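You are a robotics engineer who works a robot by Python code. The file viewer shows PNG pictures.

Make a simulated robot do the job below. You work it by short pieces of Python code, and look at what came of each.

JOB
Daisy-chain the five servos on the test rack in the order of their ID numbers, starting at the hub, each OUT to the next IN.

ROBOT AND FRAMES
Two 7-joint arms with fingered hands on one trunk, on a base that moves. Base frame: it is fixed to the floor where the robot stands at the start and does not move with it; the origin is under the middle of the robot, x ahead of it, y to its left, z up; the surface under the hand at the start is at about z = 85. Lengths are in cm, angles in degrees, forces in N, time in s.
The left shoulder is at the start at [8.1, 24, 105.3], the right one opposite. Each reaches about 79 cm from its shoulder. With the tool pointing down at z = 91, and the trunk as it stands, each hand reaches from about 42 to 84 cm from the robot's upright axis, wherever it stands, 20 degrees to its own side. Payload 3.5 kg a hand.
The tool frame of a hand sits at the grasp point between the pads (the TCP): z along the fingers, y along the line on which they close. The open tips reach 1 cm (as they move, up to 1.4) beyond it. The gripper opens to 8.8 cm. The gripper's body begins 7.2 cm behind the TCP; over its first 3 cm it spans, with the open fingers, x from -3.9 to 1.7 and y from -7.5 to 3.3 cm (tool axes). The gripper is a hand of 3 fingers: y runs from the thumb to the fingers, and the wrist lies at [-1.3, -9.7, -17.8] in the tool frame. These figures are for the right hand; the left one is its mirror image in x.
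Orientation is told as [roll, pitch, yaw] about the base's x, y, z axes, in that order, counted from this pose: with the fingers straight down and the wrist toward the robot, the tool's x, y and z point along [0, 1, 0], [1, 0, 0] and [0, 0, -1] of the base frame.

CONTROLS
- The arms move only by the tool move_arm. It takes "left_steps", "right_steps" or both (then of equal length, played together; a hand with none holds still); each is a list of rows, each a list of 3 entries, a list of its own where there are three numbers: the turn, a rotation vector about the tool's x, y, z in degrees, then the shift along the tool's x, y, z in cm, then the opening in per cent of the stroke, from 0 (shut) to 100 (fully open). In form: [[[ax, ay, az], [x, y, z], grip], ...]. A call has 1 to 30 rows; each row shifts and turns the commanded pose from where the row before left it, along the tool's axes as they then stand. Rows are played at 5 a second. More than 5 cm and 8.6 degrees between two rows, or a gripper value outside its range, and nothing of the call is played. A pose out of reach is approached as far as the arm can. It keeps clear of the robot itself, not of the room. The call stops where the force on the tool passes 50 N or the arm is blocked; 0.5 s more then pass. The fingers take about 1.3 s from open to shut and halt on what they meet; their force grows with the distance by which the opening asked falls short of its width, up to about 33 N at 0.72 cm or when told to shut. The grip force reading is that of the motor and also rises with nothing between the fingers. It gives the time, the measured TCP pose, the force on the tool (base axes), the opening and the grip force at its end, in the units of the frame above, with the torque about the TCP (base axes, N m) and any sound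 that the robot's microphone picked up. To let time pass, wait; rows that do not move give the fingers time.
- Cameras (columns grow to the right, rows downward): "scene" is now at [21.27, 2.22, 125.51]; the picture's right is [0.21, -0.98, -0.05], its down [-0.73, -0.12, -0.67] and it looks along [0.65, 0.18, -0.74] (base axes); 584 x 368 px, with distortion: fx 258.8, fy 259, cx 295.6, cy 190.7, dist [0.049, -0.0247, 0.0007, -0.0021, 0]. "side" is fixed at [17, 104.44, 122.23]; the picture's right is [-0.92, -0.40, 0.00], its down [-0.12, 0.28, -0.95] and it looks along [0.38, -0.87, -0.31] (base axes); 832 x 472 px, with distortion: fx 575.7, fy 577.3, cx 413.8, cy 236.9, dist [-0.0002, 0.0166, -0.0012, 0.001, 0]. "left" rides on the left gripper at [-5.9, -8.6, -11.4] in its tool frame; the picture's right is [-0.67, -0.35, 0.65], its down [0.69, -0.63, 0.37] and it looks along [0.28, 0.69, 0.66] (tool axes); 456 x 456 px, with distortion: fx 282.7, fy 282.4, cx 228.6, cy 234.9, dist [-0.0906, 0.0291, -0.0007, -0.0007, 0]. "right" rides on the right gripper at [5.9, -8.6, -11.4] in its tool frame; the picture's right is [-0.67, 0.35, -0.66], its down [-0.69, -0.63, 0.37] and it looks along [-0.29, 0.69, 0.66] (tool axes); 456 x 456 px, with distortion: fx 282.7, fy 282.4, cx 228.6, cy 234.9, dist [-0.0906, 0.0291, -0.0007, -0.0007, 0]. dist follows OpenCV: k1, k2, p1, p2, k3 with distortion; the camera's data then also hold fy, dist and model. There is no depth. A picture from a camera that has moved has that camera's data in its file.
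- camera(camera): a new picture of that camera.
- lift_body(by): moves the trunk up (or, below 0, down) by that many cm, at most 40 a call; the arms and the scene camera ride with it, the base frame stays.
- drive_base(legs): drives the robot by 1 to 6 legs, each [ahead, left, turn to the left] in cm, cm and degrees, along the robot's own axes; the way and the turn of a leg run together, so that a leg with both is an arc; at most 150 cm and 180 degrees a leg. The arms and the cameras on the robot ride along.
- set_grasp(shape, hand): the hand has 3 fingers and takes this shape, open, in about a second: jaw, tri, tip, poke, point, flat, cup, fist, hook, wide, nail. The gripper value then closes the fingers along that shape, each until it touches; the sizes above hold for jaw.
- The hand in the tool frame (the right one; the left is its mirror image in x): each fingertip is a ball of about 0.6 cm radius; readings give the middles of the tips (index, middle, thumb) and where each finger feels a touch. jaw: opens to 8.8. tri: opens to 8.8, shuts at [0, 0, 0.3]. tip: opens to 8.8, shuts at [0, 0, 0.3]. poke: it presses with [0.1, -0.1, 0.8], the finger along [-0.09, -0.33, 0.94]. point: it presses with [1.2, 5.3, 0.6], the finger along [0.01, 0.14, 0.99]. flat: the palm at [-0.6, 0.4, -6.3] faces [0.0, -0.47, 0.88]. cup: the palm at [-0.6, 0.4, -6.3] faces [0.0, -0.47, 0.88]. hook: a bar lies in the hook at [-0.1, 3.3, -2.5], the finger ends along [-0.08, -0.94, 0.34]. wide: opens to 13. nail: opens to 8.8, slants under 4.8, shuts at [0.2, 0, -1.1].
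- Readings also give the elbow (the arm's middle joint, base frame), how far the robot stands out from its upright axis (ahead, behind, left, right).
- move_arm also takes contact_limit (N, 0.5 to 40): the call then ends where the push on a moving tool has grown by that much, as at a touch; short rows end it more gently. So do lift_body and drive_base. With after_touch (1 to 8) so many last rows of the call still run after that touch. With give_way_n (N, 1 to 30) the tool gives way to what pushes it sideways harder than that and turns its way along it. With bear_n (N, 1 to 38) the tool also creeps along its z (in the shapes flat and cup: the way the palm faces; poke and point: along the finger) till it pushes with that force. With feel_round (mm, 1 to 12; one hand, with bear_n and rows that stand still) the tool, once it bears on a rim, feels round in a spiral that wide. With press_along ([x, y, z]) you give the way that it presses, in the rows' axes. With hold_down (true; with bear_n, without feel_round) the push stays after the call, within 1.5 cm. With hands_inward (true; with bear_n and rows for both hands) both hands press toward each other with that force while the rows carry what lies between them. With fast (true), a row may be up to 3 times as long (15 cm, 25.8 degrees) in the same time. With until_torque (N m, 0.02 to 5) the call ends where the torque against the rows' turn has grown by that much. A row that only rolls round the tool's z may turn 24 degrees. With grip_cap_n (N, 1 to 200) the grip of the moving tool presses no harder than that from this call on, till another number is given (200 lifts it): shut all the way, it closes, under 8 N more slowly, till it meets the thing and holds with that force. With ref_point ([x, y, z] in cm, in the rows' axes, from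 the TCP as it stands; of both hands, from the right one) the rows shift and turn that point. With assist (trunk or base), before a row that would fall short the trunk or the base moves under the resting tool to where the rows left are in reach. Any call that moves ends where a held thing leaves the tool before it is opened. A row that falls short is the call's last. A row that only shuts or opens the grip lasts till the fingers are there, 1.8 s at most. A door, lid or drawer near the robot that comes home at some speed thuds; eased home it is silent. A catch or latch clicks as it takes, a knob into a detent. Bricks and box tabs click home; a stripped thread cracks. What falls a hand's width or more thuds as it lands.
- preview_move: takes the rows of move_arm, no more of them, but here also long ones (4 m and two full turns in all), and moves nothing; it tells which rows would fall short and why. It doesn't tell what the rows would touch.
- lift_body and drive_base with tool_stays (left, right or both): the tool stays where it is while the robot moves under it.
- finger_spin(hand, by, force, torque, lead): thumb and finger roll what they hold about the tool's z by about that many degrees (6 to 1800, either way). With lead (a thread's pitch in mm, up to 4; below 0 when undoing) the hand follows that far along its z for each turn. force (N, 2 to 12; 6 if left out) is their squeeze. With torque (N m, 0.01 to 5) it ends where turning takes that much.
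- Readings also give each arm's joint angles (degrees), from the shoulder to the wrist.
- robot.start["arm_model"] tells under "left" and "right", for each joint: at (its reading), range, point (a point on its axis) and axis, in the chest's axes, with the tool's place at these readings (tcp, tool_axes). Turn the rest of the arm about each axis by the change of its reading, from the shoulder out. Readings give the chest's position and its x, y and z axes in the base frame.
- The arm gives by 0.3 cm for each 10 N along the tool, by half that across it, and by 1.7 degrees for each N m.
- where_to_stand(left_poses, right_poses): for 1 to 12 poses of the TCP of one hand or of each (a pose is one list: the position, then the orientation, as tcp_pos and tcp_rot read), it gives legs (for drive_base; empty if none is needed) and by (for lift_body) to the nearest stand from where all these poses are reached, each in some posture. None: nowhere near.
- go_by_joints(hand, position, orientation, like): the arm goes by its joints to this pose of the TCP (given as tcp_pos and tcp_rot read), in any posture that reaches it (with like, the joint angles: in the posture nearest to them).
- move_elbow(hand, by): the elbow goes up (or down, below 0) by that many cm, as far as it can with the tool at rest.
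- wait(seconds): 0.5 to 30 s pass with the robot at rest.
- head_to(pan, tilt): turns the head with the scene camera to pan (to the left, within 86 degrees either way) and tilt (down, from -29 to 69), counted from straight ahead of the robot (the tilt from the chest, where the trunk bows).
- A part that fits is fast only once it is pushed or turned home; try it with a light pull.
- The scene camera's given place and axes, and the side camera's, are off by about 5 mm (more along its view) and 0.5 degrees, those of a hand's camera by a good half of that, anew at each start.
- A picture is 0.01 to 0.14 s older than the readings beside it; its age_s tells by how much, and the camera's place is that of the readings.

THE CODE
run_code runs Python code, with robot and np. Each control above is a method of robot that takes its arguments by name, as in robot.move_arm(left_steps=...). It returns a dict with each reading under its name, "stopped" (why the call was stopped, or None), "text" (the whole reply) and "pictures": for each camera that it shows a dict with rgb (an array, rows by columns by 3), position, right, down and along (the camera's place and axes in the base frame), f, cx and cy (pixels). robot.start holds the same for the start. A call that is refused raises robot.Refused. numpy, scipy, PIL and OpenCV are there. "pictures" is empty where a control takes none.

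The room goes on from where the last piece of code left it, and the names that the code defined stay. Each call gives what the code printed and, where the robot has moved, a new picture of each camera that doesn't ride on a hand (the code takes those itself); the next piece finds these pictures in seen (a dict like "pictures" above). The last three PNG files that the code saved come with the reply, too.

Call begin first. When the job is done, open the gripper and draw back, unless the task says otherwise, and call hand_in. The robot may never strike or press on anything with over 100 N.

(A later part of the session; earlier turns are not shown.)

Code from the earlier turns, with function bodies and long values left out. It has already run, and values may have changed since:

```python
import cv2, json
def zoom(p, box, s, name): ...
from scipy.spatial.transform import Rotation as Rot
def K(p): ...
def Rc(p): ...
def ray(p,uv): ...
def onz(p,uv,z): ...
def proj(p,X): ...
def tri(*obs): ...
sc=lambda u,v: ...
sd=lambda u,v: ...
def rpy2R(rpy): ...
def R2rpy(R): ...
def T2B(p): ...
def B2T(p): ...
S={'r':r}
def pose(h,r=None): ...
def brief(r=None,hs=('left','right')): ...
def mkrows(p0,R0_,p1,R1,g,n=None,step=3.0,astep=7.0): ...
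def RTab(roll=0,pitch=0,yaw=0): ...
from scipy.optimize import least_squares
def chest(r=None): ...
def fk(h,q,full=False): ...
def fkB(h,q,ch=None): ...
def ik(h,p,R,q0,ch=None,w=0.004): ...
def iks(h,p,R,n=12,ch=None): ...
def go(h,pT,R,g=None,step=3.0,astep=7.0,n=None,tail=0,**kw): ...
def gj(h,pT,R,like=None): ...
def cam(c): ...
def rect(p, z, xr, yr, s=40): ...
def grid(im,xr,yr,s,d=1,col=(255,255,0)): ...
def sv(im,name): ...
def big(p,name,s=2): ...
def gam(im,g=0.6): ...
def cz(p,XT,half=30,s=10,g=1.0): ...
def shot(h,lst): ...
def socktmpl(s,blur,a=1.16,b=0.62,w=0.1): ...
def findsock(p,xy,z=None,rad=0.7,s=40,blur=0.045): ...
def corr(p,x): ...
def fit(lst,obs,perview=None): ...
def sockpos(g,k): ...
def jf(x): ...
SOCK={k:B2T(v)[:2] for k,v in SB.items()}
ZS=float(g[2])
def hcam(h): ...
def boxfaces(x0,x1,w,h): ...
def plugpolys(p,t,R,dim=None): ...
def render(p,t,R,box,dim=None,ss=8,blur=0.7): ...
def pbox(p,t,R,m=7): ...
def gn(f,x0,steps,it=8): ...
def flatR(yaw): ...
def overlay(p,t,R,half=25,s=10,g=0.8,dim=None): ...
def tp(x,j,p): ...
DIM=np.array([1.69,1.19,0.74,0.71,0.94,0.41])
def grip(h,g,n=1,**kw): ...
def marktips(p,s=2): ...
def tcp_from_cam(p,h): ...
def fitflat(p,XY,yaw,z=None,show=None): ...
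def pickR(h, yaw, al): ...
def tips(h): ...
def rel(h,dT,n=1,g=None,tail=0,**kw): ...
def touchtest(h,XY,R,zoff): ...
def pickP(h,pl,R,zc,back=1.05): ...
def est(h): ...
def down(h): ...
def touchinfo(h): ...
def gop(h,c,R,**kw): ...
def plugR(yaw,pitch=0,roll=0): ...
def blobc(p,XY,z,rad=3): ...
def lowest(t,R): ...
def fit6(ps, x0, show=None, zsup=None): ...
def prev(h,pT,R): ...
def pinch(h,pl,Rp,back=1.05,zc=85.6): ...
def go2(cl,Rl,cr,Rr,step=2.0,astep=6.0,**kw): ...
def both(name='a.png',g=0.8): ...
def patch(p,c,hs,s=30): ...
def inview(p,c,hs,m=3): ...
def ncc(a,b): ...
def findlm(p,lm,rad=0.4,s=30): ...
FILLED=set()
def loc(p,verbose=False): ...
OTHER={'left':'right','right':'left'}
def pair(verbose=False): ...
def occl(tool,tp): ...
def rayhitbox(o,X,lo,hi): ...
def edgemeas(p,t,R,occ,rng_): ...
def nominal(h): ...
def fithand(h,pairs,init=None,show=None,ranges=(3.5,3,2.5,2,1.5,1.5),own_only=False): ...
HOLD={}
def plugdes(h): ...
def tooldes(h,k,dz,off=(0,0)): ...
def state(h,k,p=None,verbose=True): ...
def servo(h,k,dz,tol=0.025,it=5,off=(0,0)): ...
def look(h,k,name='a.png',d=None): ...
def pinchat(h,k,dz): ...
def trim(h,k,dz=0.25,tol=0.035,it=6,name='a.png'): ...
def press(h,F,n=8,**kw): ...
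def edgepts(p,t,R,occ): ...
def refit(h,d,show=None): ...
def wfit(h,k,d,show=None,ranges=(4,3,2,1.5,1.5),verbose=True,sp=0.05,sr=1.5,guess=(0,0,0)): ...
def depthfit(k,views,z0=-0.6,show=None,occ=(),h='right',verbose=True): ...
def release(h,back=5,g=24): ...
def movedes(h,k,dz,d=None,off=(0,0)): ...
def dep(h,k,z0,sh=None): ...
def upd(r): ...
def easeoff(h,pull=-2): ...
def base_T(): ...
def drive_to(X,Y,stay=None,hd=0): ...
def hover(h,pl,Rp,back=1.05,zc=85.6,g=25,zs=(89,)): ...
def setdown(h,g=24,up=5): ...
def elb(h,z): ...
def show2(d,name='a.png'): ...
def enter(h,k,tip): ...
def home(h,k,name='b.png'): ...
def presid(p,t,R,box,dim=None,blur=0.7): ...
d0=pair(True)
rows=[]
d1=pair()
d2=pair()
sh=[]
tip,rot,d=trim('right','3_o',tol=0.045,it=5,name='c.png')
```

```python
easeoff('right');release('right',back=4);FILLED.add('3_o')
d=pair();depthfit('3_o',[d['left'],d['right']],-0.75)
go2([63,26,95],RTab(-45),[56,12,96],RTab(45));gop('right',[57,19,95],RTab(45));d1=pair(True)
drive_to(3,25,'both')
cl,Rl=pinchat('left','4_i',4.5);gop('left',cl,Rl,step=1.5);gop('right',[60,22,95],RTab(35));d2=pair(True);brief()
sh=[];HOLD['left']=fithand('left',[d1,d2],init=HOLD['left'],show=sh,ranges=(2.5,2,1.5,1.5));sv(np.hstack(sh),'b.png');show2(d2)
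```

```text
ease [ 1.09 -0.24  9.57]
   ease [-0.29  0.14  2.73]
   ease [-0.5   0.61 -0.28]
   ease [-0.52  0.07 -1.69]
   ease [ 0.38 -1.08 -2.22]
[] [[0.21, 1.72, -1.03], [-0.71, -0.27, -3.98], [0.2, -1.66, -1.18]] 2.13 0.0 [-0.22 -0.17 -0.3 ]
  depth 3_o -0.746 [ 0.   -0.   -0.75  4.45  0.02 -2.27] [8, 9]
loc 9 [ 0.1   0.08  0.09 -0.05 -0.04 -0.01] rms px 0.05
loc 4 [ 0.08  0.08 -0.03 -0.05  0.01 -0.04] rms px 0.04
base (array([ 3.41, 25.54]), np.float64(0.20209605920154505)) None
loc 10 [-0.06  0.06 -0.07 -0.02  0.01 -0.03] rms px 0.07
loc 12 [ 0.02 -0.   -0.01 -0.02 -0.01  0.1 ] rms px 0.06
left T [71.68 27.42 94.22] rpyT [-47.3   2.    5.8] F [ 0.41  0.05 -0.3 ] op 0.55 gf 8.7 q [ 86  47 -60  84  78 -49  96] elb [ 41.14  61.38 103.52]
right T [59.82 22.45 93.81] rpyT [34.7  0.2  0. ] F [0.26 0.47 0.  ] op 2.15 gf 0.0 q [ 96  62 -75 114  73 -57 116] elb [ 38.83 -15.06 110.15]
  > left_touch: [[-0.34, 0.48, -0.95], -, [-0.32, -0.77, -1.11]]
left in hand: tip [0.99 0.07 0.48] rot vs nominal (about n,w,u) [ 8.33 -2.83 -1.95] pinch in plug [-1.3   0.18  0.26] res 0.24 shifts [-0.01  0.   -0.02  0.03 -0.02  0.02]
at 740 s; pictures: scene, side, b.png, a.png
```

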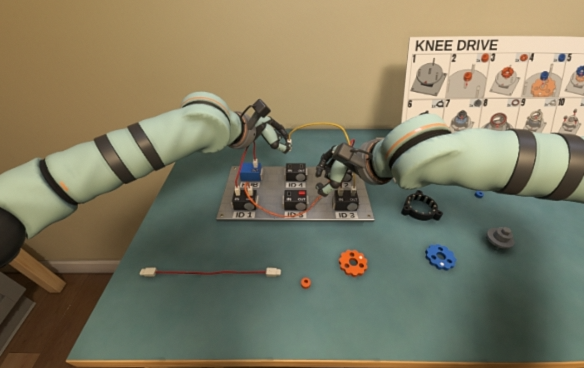

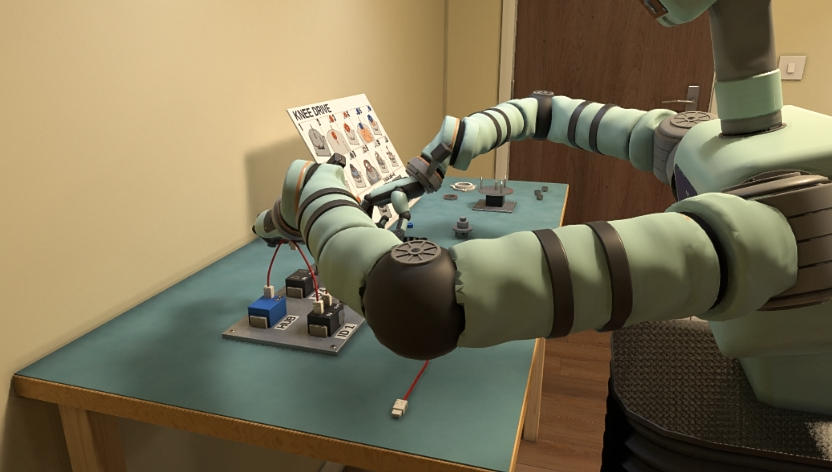

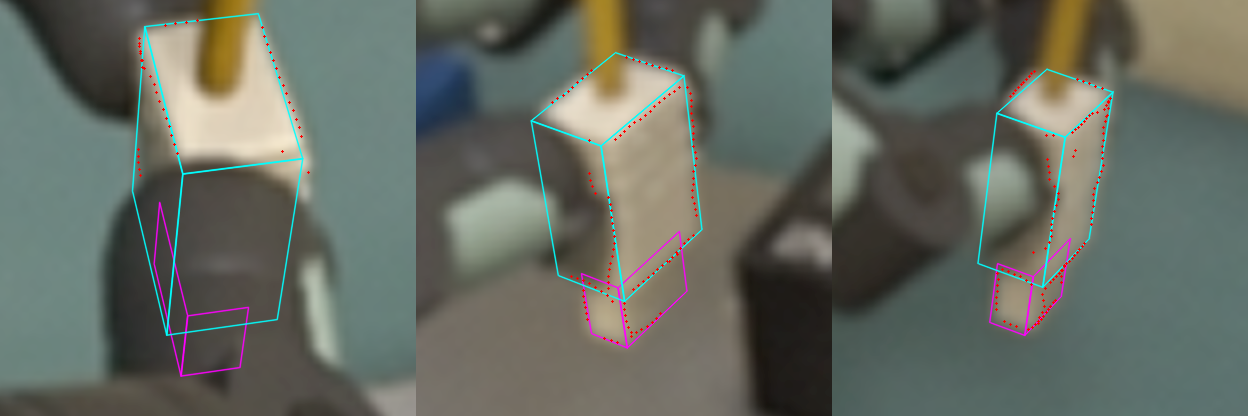

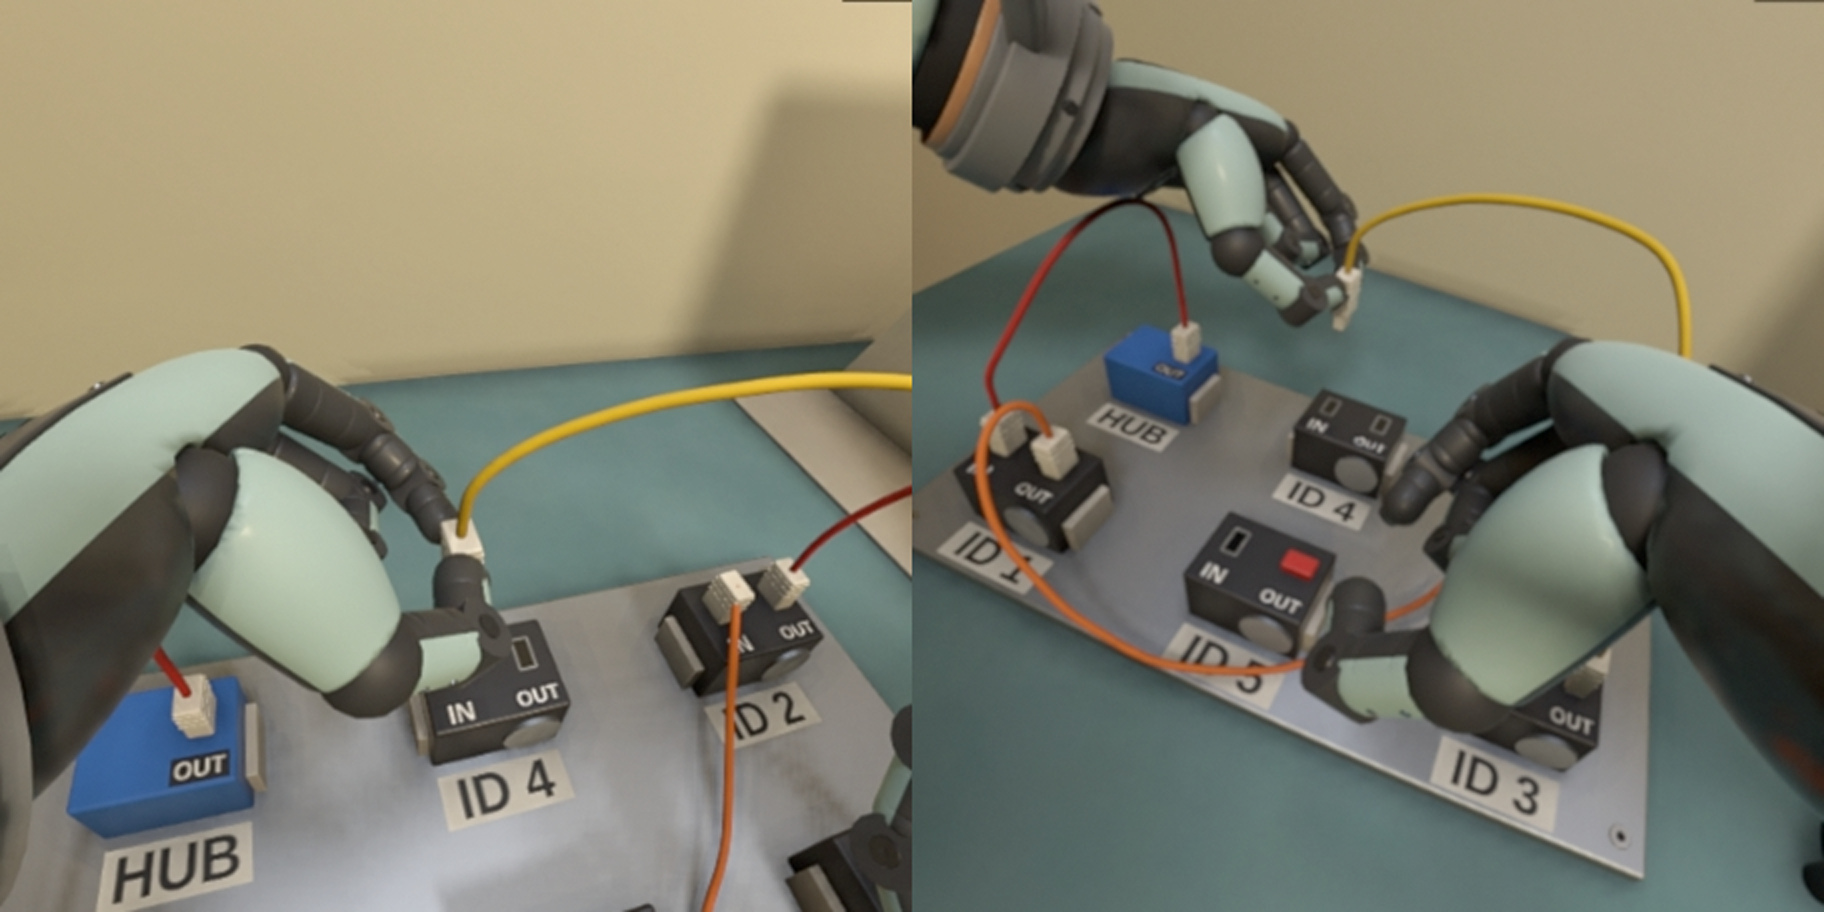

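```python
ims=[]
for dz in (3,1.7,0.6):
    movedes('left','4_i',dz);d=pair();print(dz,B2T(S['r']['left_force']));ims.append(d['right']['rgb'])
sv(cv2.resize(gam(np.hstack(ims),0.8),None,fx=1.4,fy=1.4,interpolation=cv2.INTER_CUBIC),'a.png')
sh=[];wfit('left','4_i',d,sh);sv(np.hstack(sh),'b.png')
```

```text
3 [ 0.15 -0.42  1.1 ]
1.7 [-0.77 -0.51  0.1 ]
0.6 [-0.11  0.72  0.1 ]
  wfit tip [0.084, -0.008, 0.648] rot [-0.97 -3.11 -1.09] nlm 7 13 x [-0.01 -0.01  0.01  0.96  0.89 -3.28  0.   -0.   -0.  ] npts [33, 121]
at 744 s; pictures: scene, side, a.png, b.png
```

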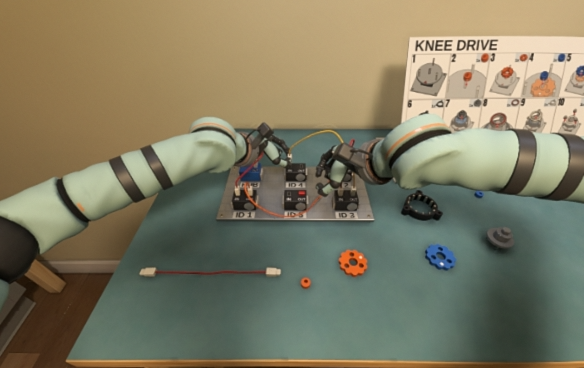

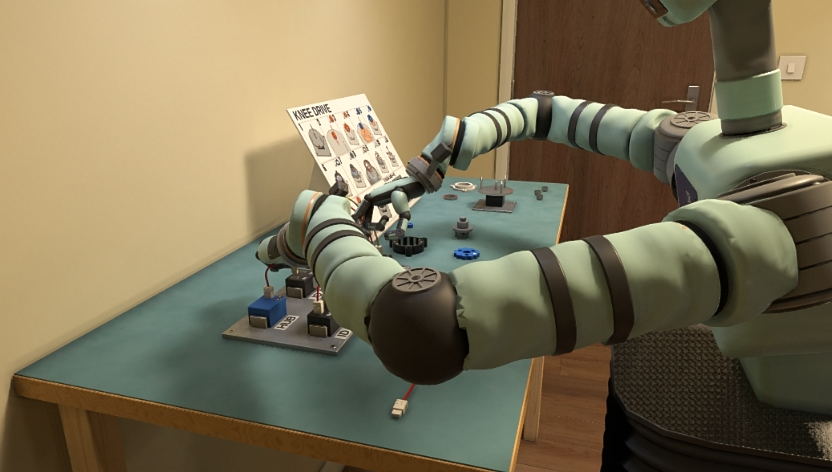

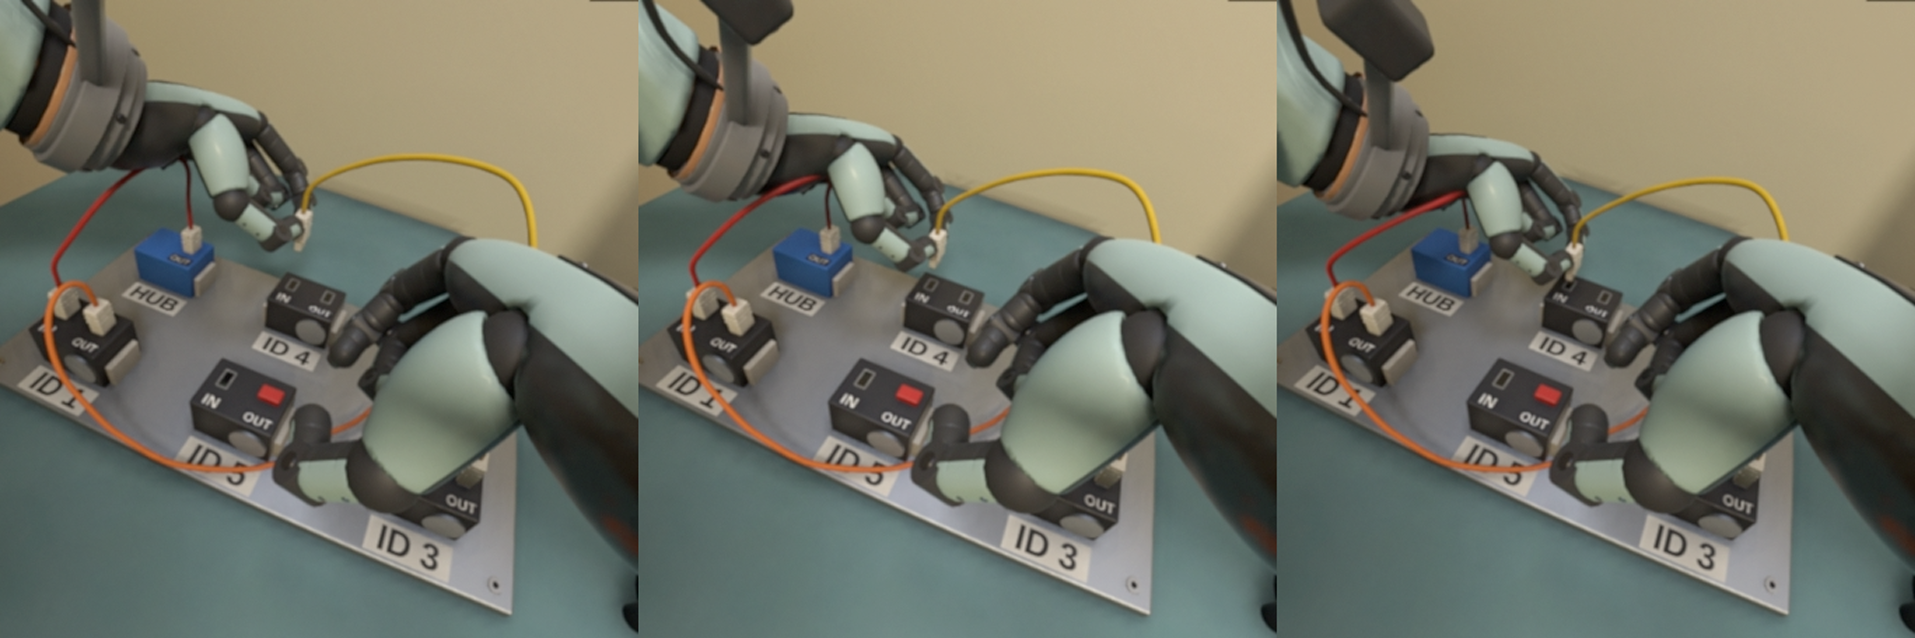

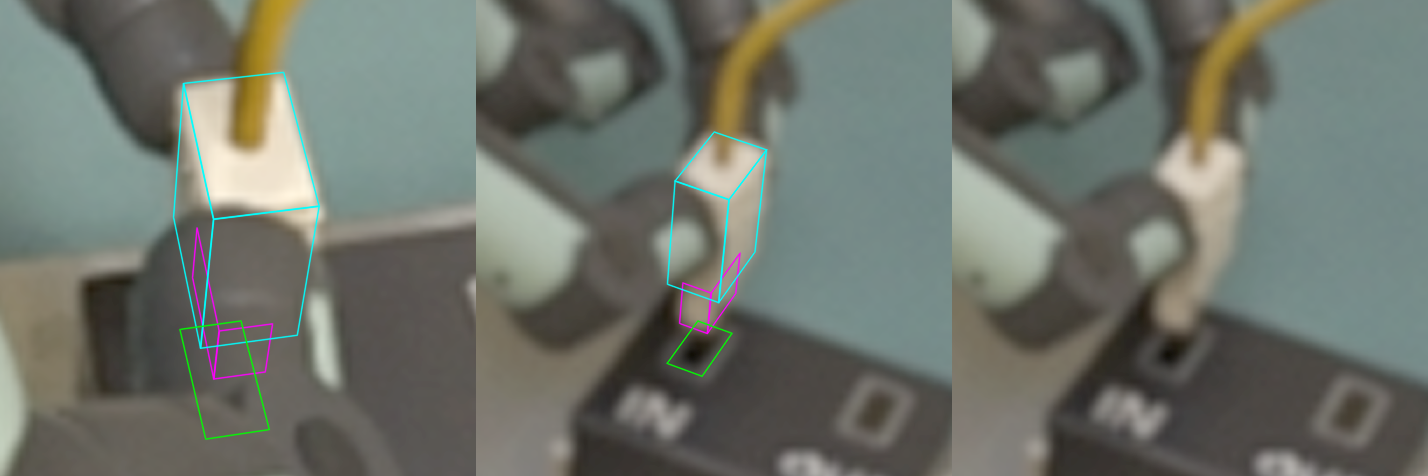

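```python
tip,rot,d=trim('left','4_i',tol=0.045,it=5,name='c.png')
if np.abs(tip[:2]).max()<0.08 and np.abs(rot).max()<4.5:
    t=enter('left','4_i',tip)
```

```text
wfit tip [0.022, -0.021, 0.577] rot [-0.98 -3.2  -0.83] nlm 7 13 x [-0.01 -0.01  0.01  0.71  0.92 -3.34  0.   -0.   -0.  ] npts [33, 120]
touched True [ 2.28 -0.29  3.2 ]
press 5 F [ 2.67 -0.44  4.9 ] gf 19.6 None []
  wfit tip [-0.033, 0.001, -0.176] rot [-3.48 -0.24  4.12] nlm 7 12 x [-0.04  0.04 -0.06 -4.28  3.41 -0.24  0.01  0.    0.01] npts [35, 91]
  left 4_i tip off [-0.008, 0.058, -0.173] rot [-0.08 -0.02 -0.16] nlm 7 F [ 3.57 -0.46  4.8 ]
at 749 s; pictures: scene, side, c.png, a.png
```

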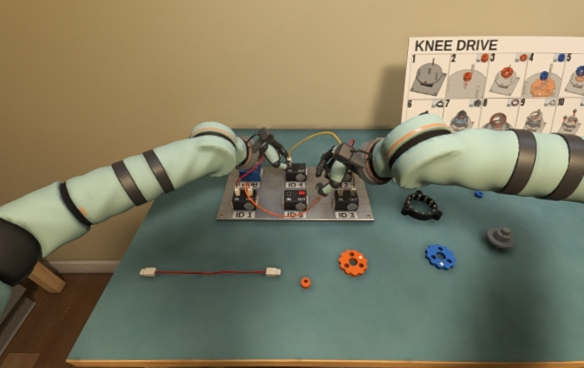

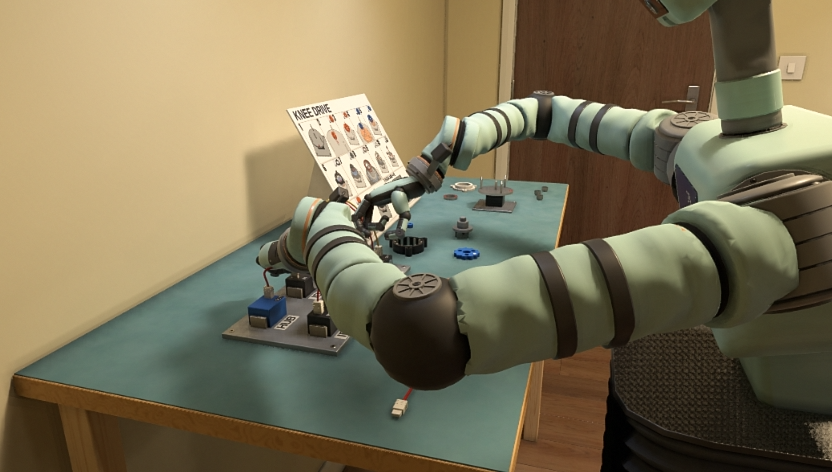

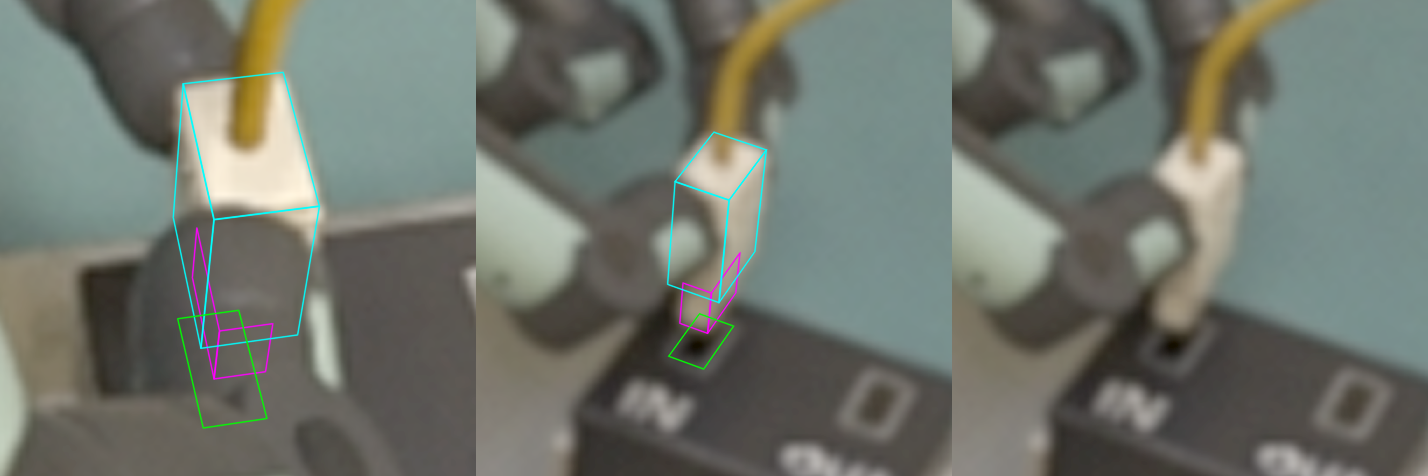

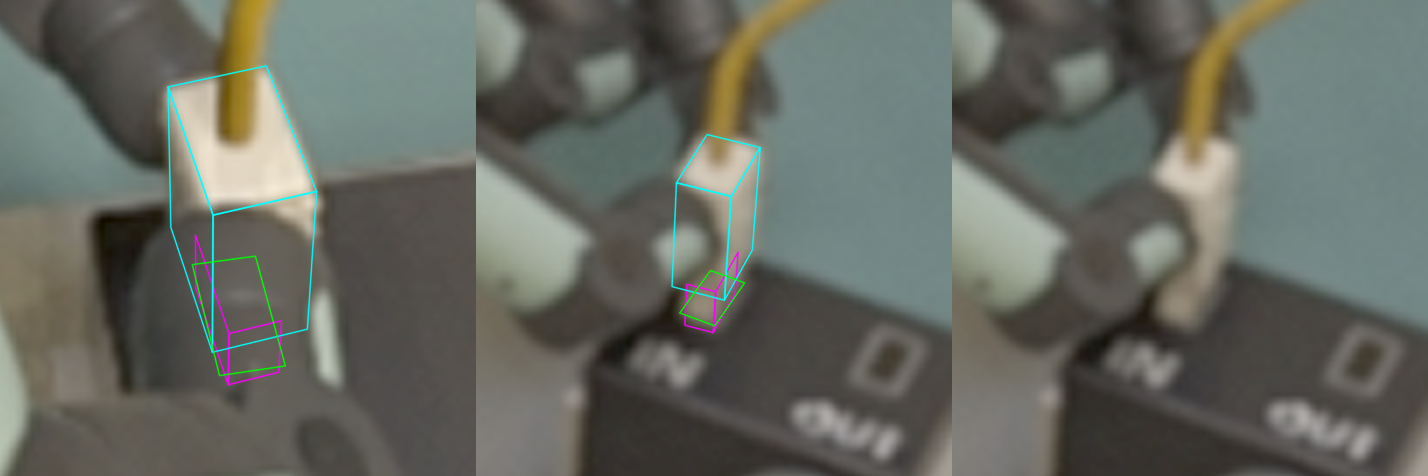

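```python
import inspect
brief()
```

```text
left T [71.68 27.4  89.47] rpyT [-47.7   2.2   8.2] F [ 3.57 -0.46  4.8 ] op 0.48 gf 20.2 q [ 81  45 -60  84  69 -45 100] elb [ 40.51  61.32 100.78]
right T [59.8  22.42 93.82] rpyT [34.7  0.2  0. ] F [ 0.45 -0.46  1.  ] op 2.15 gf 0.1 q [ 96  62 -75 114  73 -57 116] elb [ 38.83 -15.06 110.15]
  > left_touch: [[-0.08, 0.57, -0.61], -, [0.05, -0.71, -0.81]]
at 749 s; pictures: none, as the robot has not moved
```

```python
r=rel('left',[0.03,-0.0,0],n=1,tail=2);print(B2T(r['left_mean force']))
z=home('left','4_i');brief()
```

```text
[ 0.12 -0.58  4.22]
press 10 F [ 0.49  1.45 11.  ] gf 19.2 None []
  left 4_i tip off [0.019, 0.106, -0.24] rot [-0.1   0.03 -0.08] nlm 6 F [0.1  0.79 9.8 ]
  depth 4_i -0.202 [ 0.    0.   -0.2  -2.06  4.64  0.58] [11, 6]
press 16 F [ 0.59  3.05 17.2 ] gf 19.4 None []
  left 4_i tip off [0.019, 0.24, -0.638] rot [-0.31 -0.1  -0.17] nlm 5 F [ 0.89  3.01 16.5 ]
  depth 4_i -0.791 [-0.    0.   -0.79 -0.98  6.58 -0.82] [11, 5]
press 18 F [-0.08  3.34 11.3 ] gf 20.2 None []
  left 4_i tip off [-0.039, 0.201, -1.206] rot [-0.24 -0.05 -0.18] nlm 4 F [ 0.57  3.66 12.  ]
  depth 4_i -0.615 [ -0.     0.    -0.61 -14.33   4.59  -3.14] [11, 4]
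['left_touch: [[-0.22, 0.51, -0.74], -, [-0.58, -0.82, -0.78]]'] [[-0.26, 0.86, -1.03], [0.7, -0.26, -4.91], [-0.26, -1.23, -1.23]] 0.66 20.6 [ 0.57  3.66 12.  ]
left T [71.55 27.64 88.42] rpyT [-47.9   2.2   7.9] F [ 0.57  3.66 12.  ] op 0.66 gf 20.6 q [ 80  45 -60  83  68 -44  99] elb [ 40.36  60.81 100.16]
right T [59.76 22.62 94.06] rpyT [34.7  0.1  0. ] F [ 0.79 -0.1   0.3 ] op 2.15 gf 0.0 q [ 96  62 -75 114  73 -57 115] elb [ 38.83 -15.06 110.15]
  > left_touch: [[-0.22, 0.51, -0.74], -, [-0.58, -0.82, -0.78]]
at 756 s; pictures: scene, side, b.png
```

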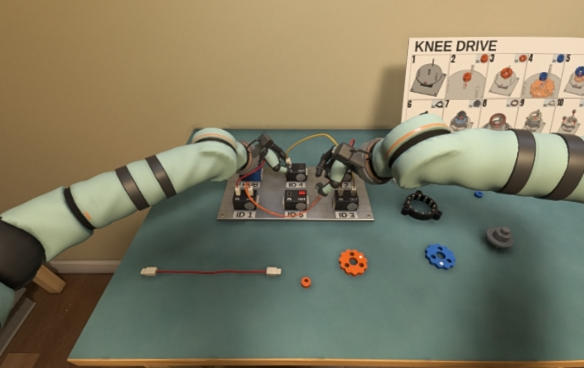

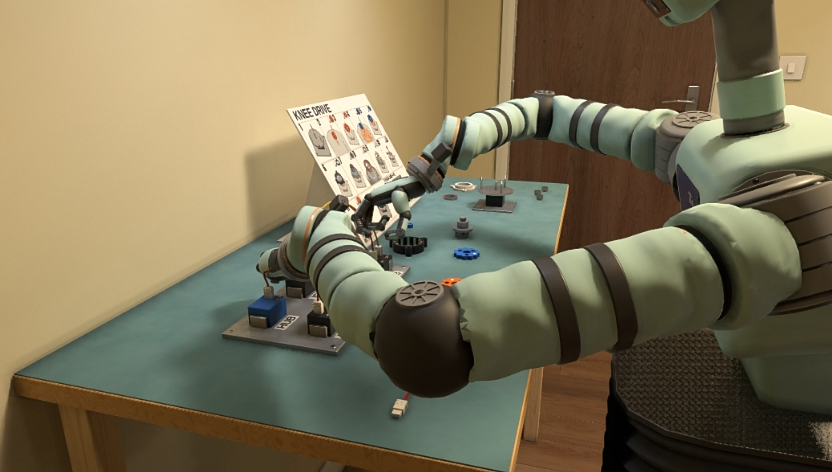

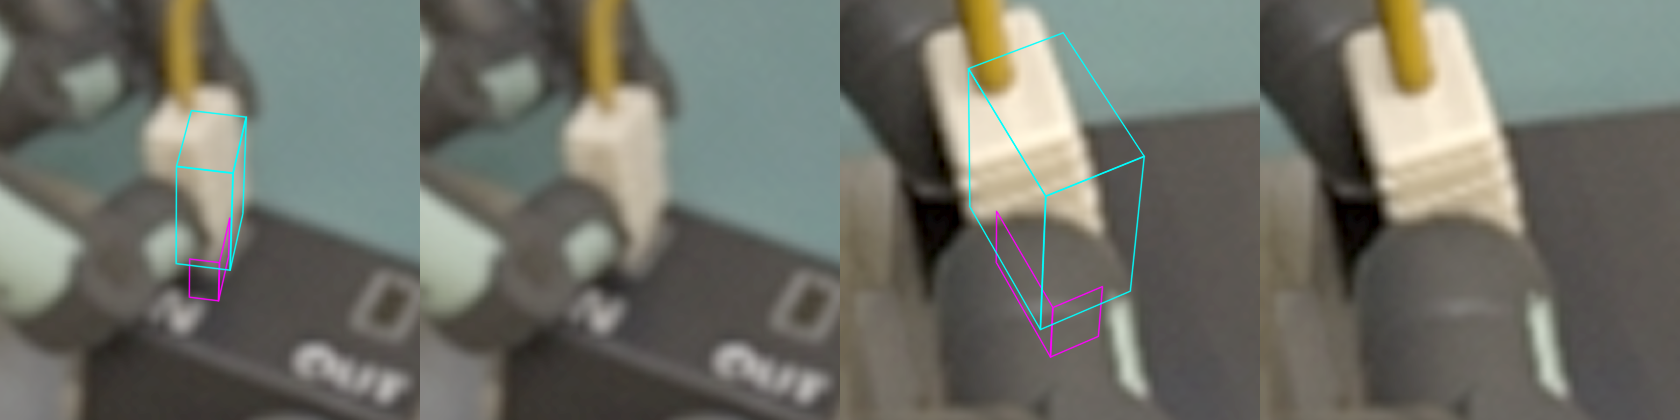

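```python
r=rel('left',[0,0.03,0.3],n=2,tail=2);print(B2T(r['left_mean force']))
d=pair(True);show2(d)
c=[SOCK['4_i'][0],SOCK['4_i'][1],ZS+0.7]
sv(np.hstack([cz(d[h],c,45,9,0.65) for h in('left','right')]),'b.png');touchinfo('left');print(DIM)
```

```text
[-0.98  1.82  5.44]
loc 4 [-0.    0.07 -0.   -0.02 -0.01 -0.01] rms px 0.05
loc 11 [0.06 0.05 0.07 0.01 0.   0.03] rms px 0.05
['left_touch: [[-0.34, 0.52, -0.81], -, [-0.51, -0.89, -0.8]]'] [[-0.26, 0.86, -1.03], [0.7, -0.26, -4.91], [-0.26, -1.23, -1.23]] 0.65 19.9 [-0.64  2.9   5.3 ]
[1.69 1.19 0.74 0.71 0.94 0.41]
at 758 s; pictures: scene, side, a.png, b.png
```

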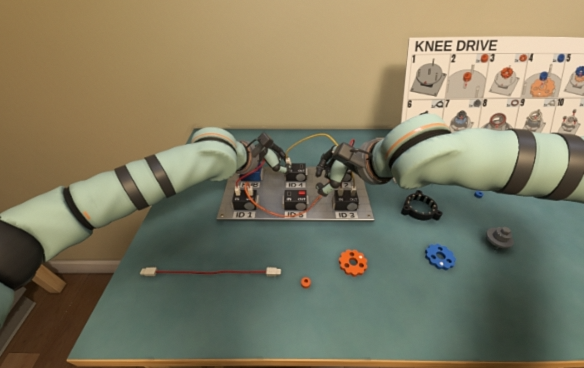

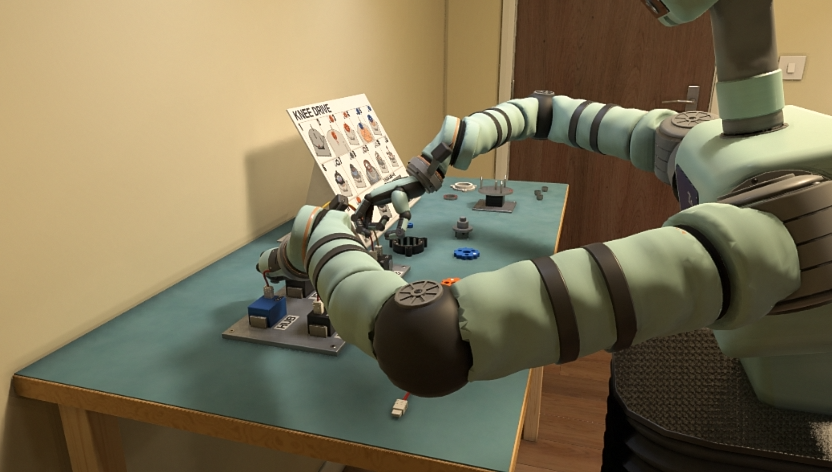

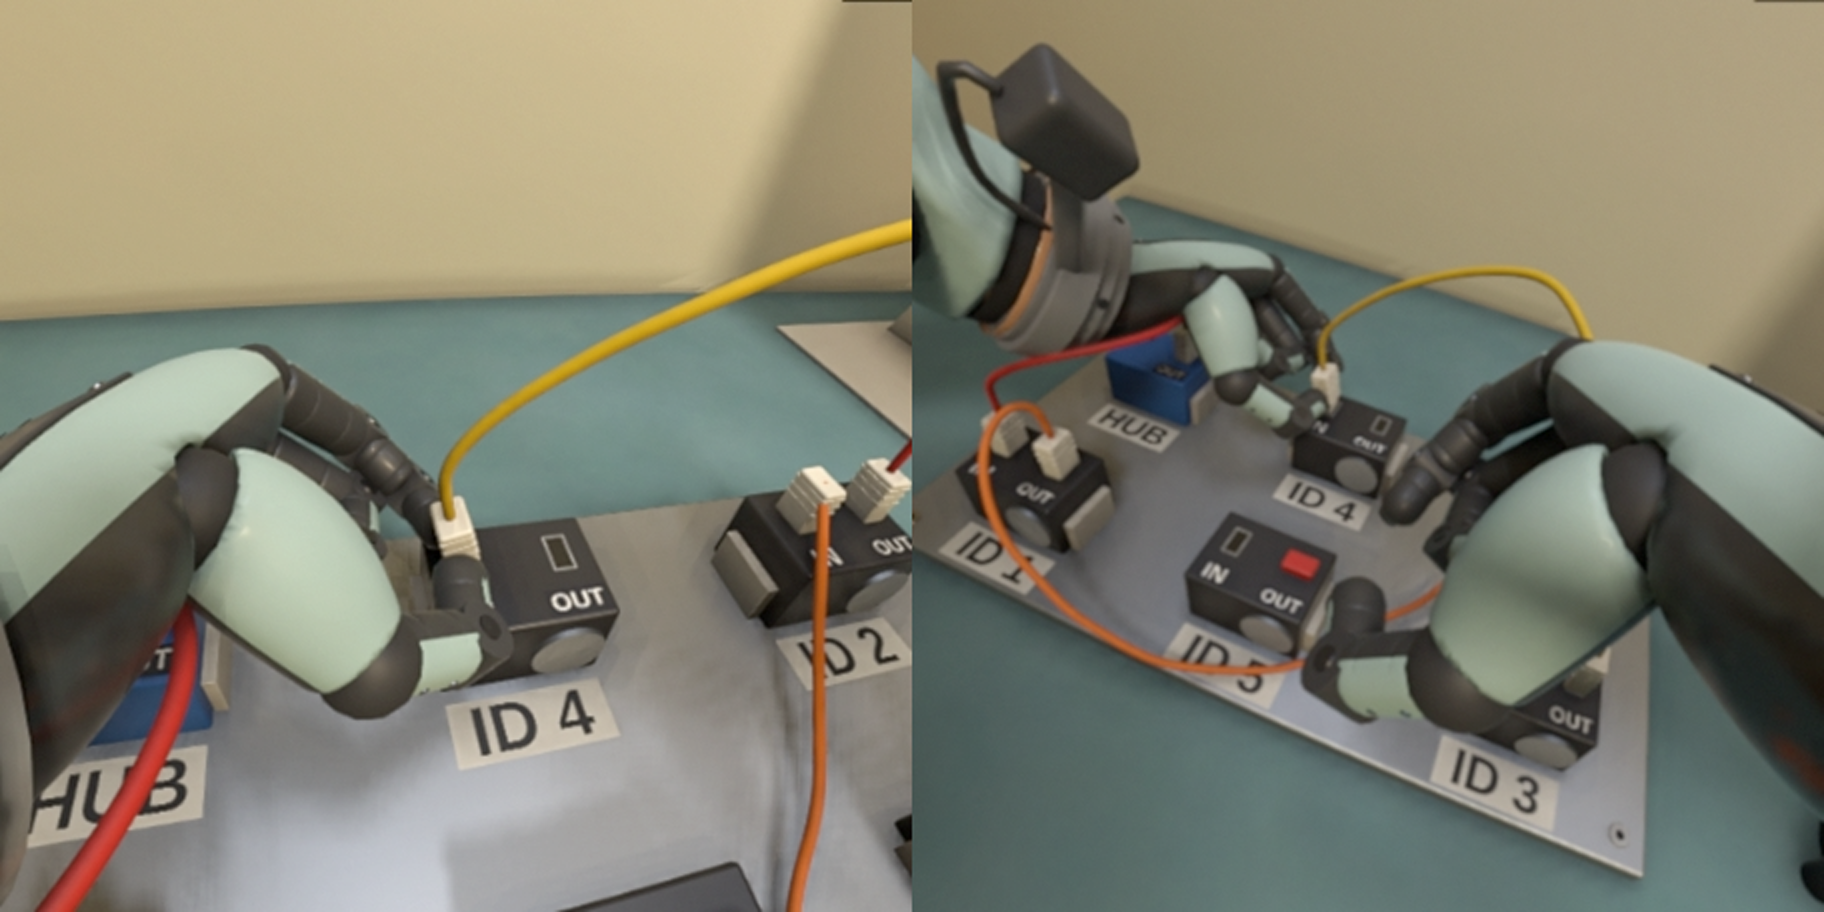

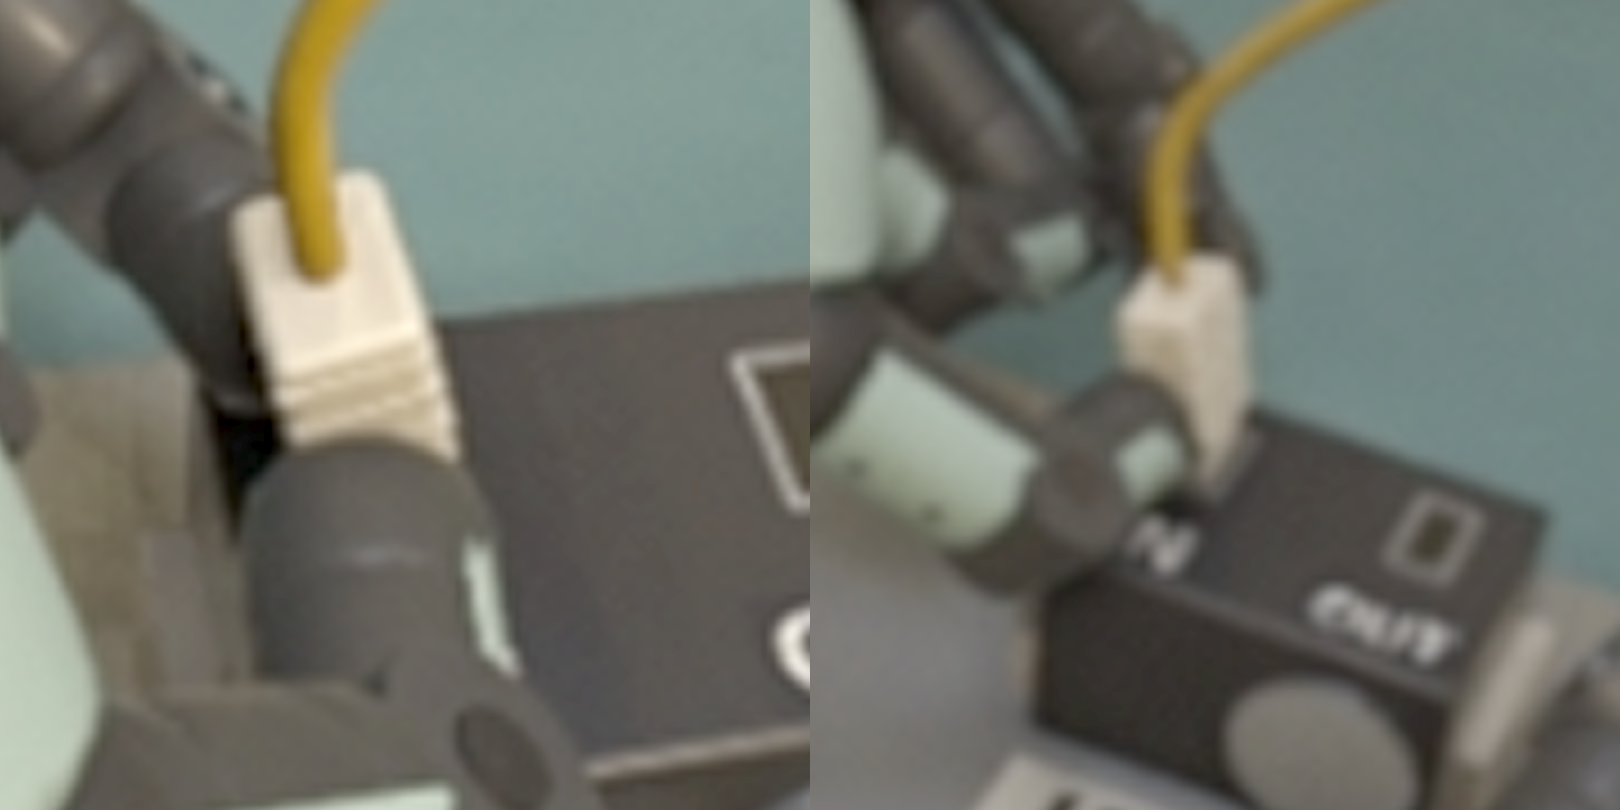

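```python
def freefit(h,k,d,tip0,rot0,show=None,ranges=(5,4,3,2.5,2,1.5,1.5),verbose=True,useocc=True):
    Rd=plugdes(h);occ=occl(d[h]['tool'],d[h]['tips']) if useocc else ();views=[d[h],d[OTHER[h]]]
    x=np.r_[tip0,rot0,0,0,0.].astype(float);x0=x.copy()
    def wp(x,i):
        R=Rot.from_rotvec(np.radians(T2B(x[3:6]))).as_matrix()@Rd
        return T2B([SOCK[k][0]+x[0],SOCK[k][1]+x[1],ZS+x[2]])-R[:,0]*DIM[3]+(x[6:9] if i==0 else 0),R
    for rg_ in ranges:
        M=[edgemeas(p,*wp(x,i),occ,rg_) for i,p in enumerate(views)]
        def f(x):
            o=[((proj(p,m[0]@wp(x,i)[1].T+wp(x,i)[0])-m[1])*m[2]).sum(1)*m[3]/0.35 for i,(p,m) in enumerate(zip(views,M)) if m]
            return np.concatenate(o+[x[6:]/0.03*2,(x[:3]-x0[:3])/0.3,(x[3:6]-x0[3:6])/15])
        s=least_squares(f,x,loss='soft_l1',x_scale=[.03]*3+[1]*3+[.03]*3);x=s.x
    if verbose: print('  freefit tip',np.round(x[:3],3).tolist(),'rot',x[3:6],'res %.2f'%(np.median(np.abs(s.fun))*.35),'n',[len(m[0]) if m else 0 for m in M])
    if show is not None:
        for i,p in enumerate(views):
            tt,RR=wp(x,i);half,sc=36,8;im=overlay(p,tt,RR,half,sc,g=0.65);c=proj(p,tt-RR[:,0]*0.5)[0]
            sq=np.array([T2B([SOCK[k][0]+a*.53,SOCK[k][1]+b*.26,ZS]) for a,b in((1,1),(1,-1),(-1,-1),(-1,1))])
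            cv2.polylines(im,[np.round(((proj(p,sq)-c)*sc+half*sc)*16).astype(np.int32)],True,(0,255,0),1,cv2.LINE_AA,4);show.append(im)
    tt,RR=wp(x,0);tc,Rc=d[h]['tool']
    return x[:3],x[3:6],(Rc.T@(tt-tc),Rc.T@RR)
sh=[]
for r0 in ([-12,0,8],[-8,0,4],[-16,0,10]):
    a=freefit('left','4_i',d,[0,0,-0.15],r0,sh)
sv(np.hstack(sh[:2]),'a.png');t,R=a[2];tp=d['left']['tips'];print('pinch in plug',R.T@((tp[0]+tp[2])/2-t),R.T@(tp[0]-t),R.T@(tp[2]-t))
```

```text
freefit tip [-1.085, -0.352, 0.343] rot [-14.74   4.    -0.13] res 0.29 n [69, 129]
  freefit tip [-1.084, -0.352, 0.343] rot [-14.74   3.99  -0.13] res 0.29 n [69, 129]
  freefit tip [-0.111, -0.138, -0.238] rot [-17.52  -1.26  -3.91] res 0.26 n [66, 101]
pinch in plug [-0.48  0.17  0.29] [-0.39 -0.86  0.47] [-0.58  1.2   0.12]
at 758 s; pictures: a.png
```

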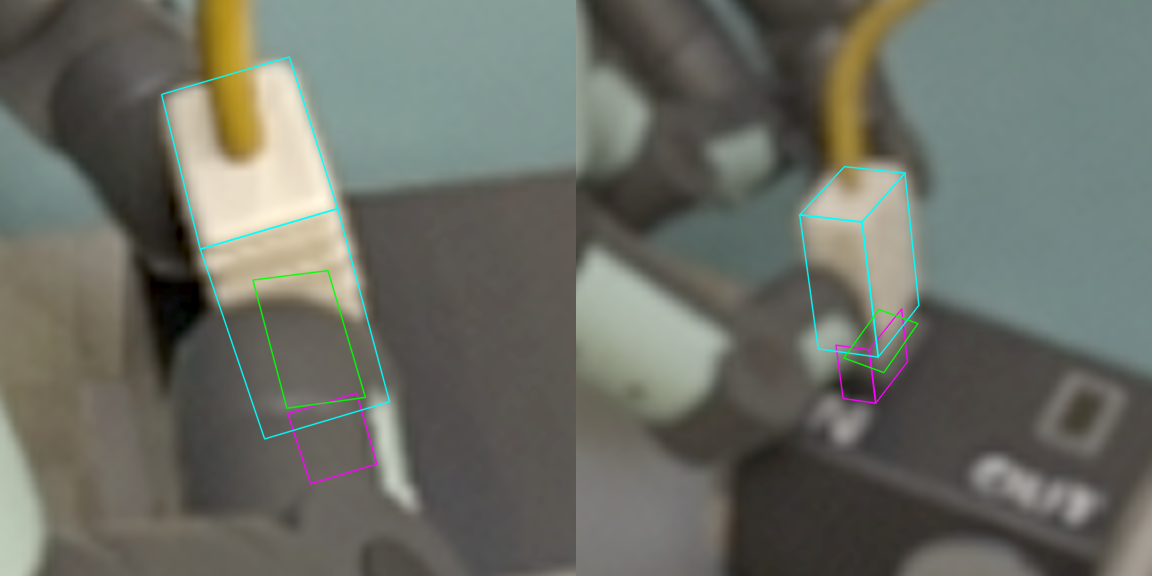

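```python
def freefit(h,k,d,tip0,rot0,show=None,ranges=(5,4,3,2.5,2,1.5,1.5),verbose=True,useocc=True,sp=(0.02,0.1,0.1),sr=(8,3,5)):
    Rd=plugdes(h);occ=occl(d[h]['tool'],d[h]['tips']) if useocc else ();views=[d[h],d[OTHER[h]]]
    x=np.r_[tip0,rot0,0,0,0.].astype(float);x0=x.copy();sg=0.03 if d[h]['nlm']>=6 else 0.06
    def wp(x,i):
        R=Rot.from_rotvec(np.radians(T2B(x[3:6]))).as_matrix()@Rd
        return T2B([SOCK[k][0]+x[0],SOCK[k][1]+x[1],ZS+x[2]])-R[:,0]*DIM[3]+(x[6:9] if i==0 else 0),R
    for rg_ in ranges:
        M=[edgemeas(p,*wp(x,i),occ,rg_) for i,p in enumerate(views)]
        def f(x):
            o=[((proj(p,m[0]@wp(x,i)[1].T+wp(x,i)[0])-m[1])*m[2]).sum(1)*m[3]/0.35 for i,(p,m) in enumerate(zip(views,M)) if m]
            o=np.concatenate(o);o=np.sign(o)*np.sqrt(2*(np.sqrt(1+o*o)-1))
            return np.concatenate([o,x[6:]/sg*2,(x[:3]-x0[:3])/np.array(sp)*2,(x[3:6]-x0[3:6])/np.array(sr)*2])
        s=least_squares(f,x,x_scale=[.03]*3+[1]*3+[.03]*3);x=s.x
    tt,RR=wp(x,0);tc,Rc=d[h]['tool'];t,R=Rc.T@(tt-tc),Rc.T@RR;tp=d[h]['tips']
    if verbose: print('  freefit tip',np.round(x[:3],3).tolist(),'rot',x[3:6],'res %.2f'%(np.median(np.abs(s.fun))*.35),'n',[len(m[0]) if m else 0 for m in M],'sh',x[6:],'pinch in plug',R.T@((tp[0]+tp[2])/2-t))
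    if show is not None:
        for i,p in enumerate(views):
            tt,RR=wp(x,i);half,sc=36,8;im=overlay(p,tt,RR,half,sc,g=0.65);c=proj(p,tt-RR[:,0]*0.5)[0]
            sq=np.array([T2B([SOCK[k][0]+a*.53,SOCK[k][1]+b*.26,ZS]) for a,b in((1,1),(1,-1),(-1,-1),(-1,1))])
            cv2.polylines(im,[np.round(((proj(p,sq)-c)*sc+half*sc)*16).astype(np.int32)],True,(0,255,0),1,cv2.LINE_AA,4);show.append(im)
    return x[:3],x[3:6],(t,R)
sh=[]
for t0,r0 in (([0,-.05,-.2],[-16,0,0]),([0,-.1,-.3],[-16,0,-3])):
    a=freefit('left','4_i',d,t0,r0,sh,ranges=(3,2.5,2,1.5,1.5))
sv(np.hstack(sh[:2]),'a.png');print(tips('left'))
```

```text
freefit tip [-0.006, -0.117, -0.281] rot [-17.58  -2.35  -3.95] res 0.25 n [66, 100] sh [-0.01 -0.02  0.03] pinch in plug [-0.53  0.23  0.29]
  freefit tip [-0.005, -0.116, -0.295] rot [-17.62  -2.11  -4.07] res 0.24 n [66, 100] sh [-0.01 -0.02  0.03] pinch in plug [-0.54  0.24  0.29]
[[72.37 28.36 89.3 ]
 [70.84 31.7  91.24]
 [70.28 28.22 89.52]]
at 758 s; pictures: a.png
```

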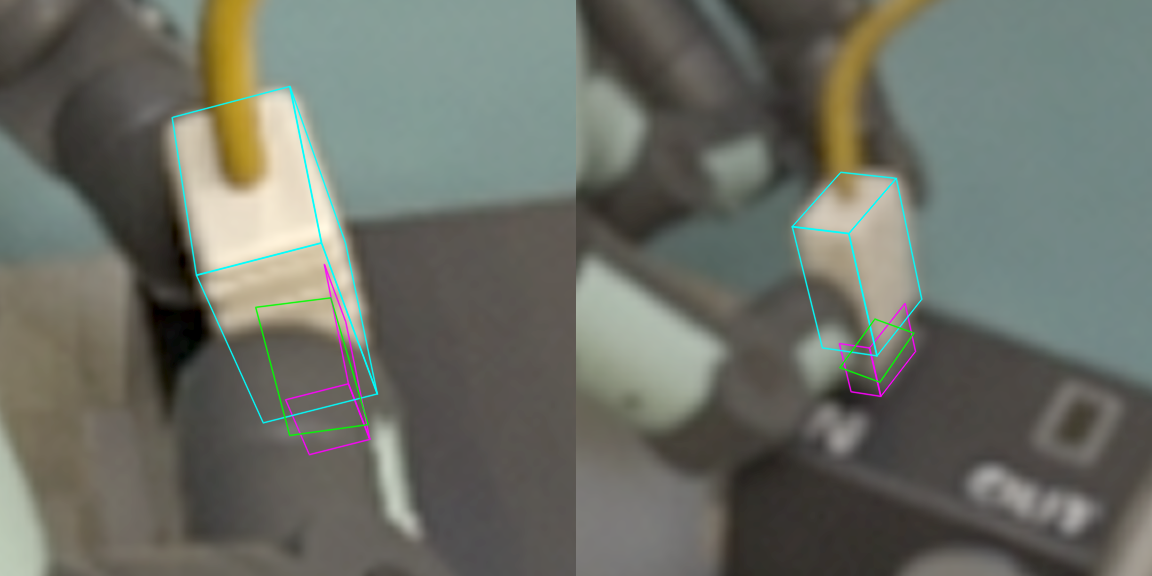

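```python
c=[SOCK['4_i'][0],SOCK['4_i'][1],ZS+0.7]
def tri2(pa,ua,pb,ub,x0):
    s=least_squares(lambda x:np.r_[proj(pa,T2B(x))[0]-ua,proj(pb,T2B(x))[0]-ub],x0);return s.x,np.abs(s.fun).max()
cl=proj(d['left'],T2B(c))[0];cr=proj(d['right'],T2B(c))[0]
for a_,b_ in (((232,210),(340,262)),((378,170),(428,258)),((420,325),(380,325)),((268,372),(305,315)),((320,268),(365,278))):
    x,e=tri2(d['left'],cl+(np.array(a_)-405)/9,d['right'],cr+(np.array(b_)-405)/9,np.array(c));print(x-[71.64,27.74,ZS],round(e,2))
print(B2T(d['left']['position']),B2T(d['right']['position']))
c=[71.3,27.9,ZS+1.3]
sv(np.hstack([cz(d['left'],c,36,12,1.0),cz(d['right'],c,24,18,1.0)]),'b.png')
```

```text
[0.4  0.98 2.01] 0.83
[0.47 0.17 2.18] 0.52
[-0.57  0.18  2.07] 0.2
[-0.62  0.97  1.9 ] 0.15
[-0.13  0.61  2.13] 0.51
[ 62.95  30.73 100.57] [ 51.47  21.14 106.11]
at 758 s; pictures: b.png
```

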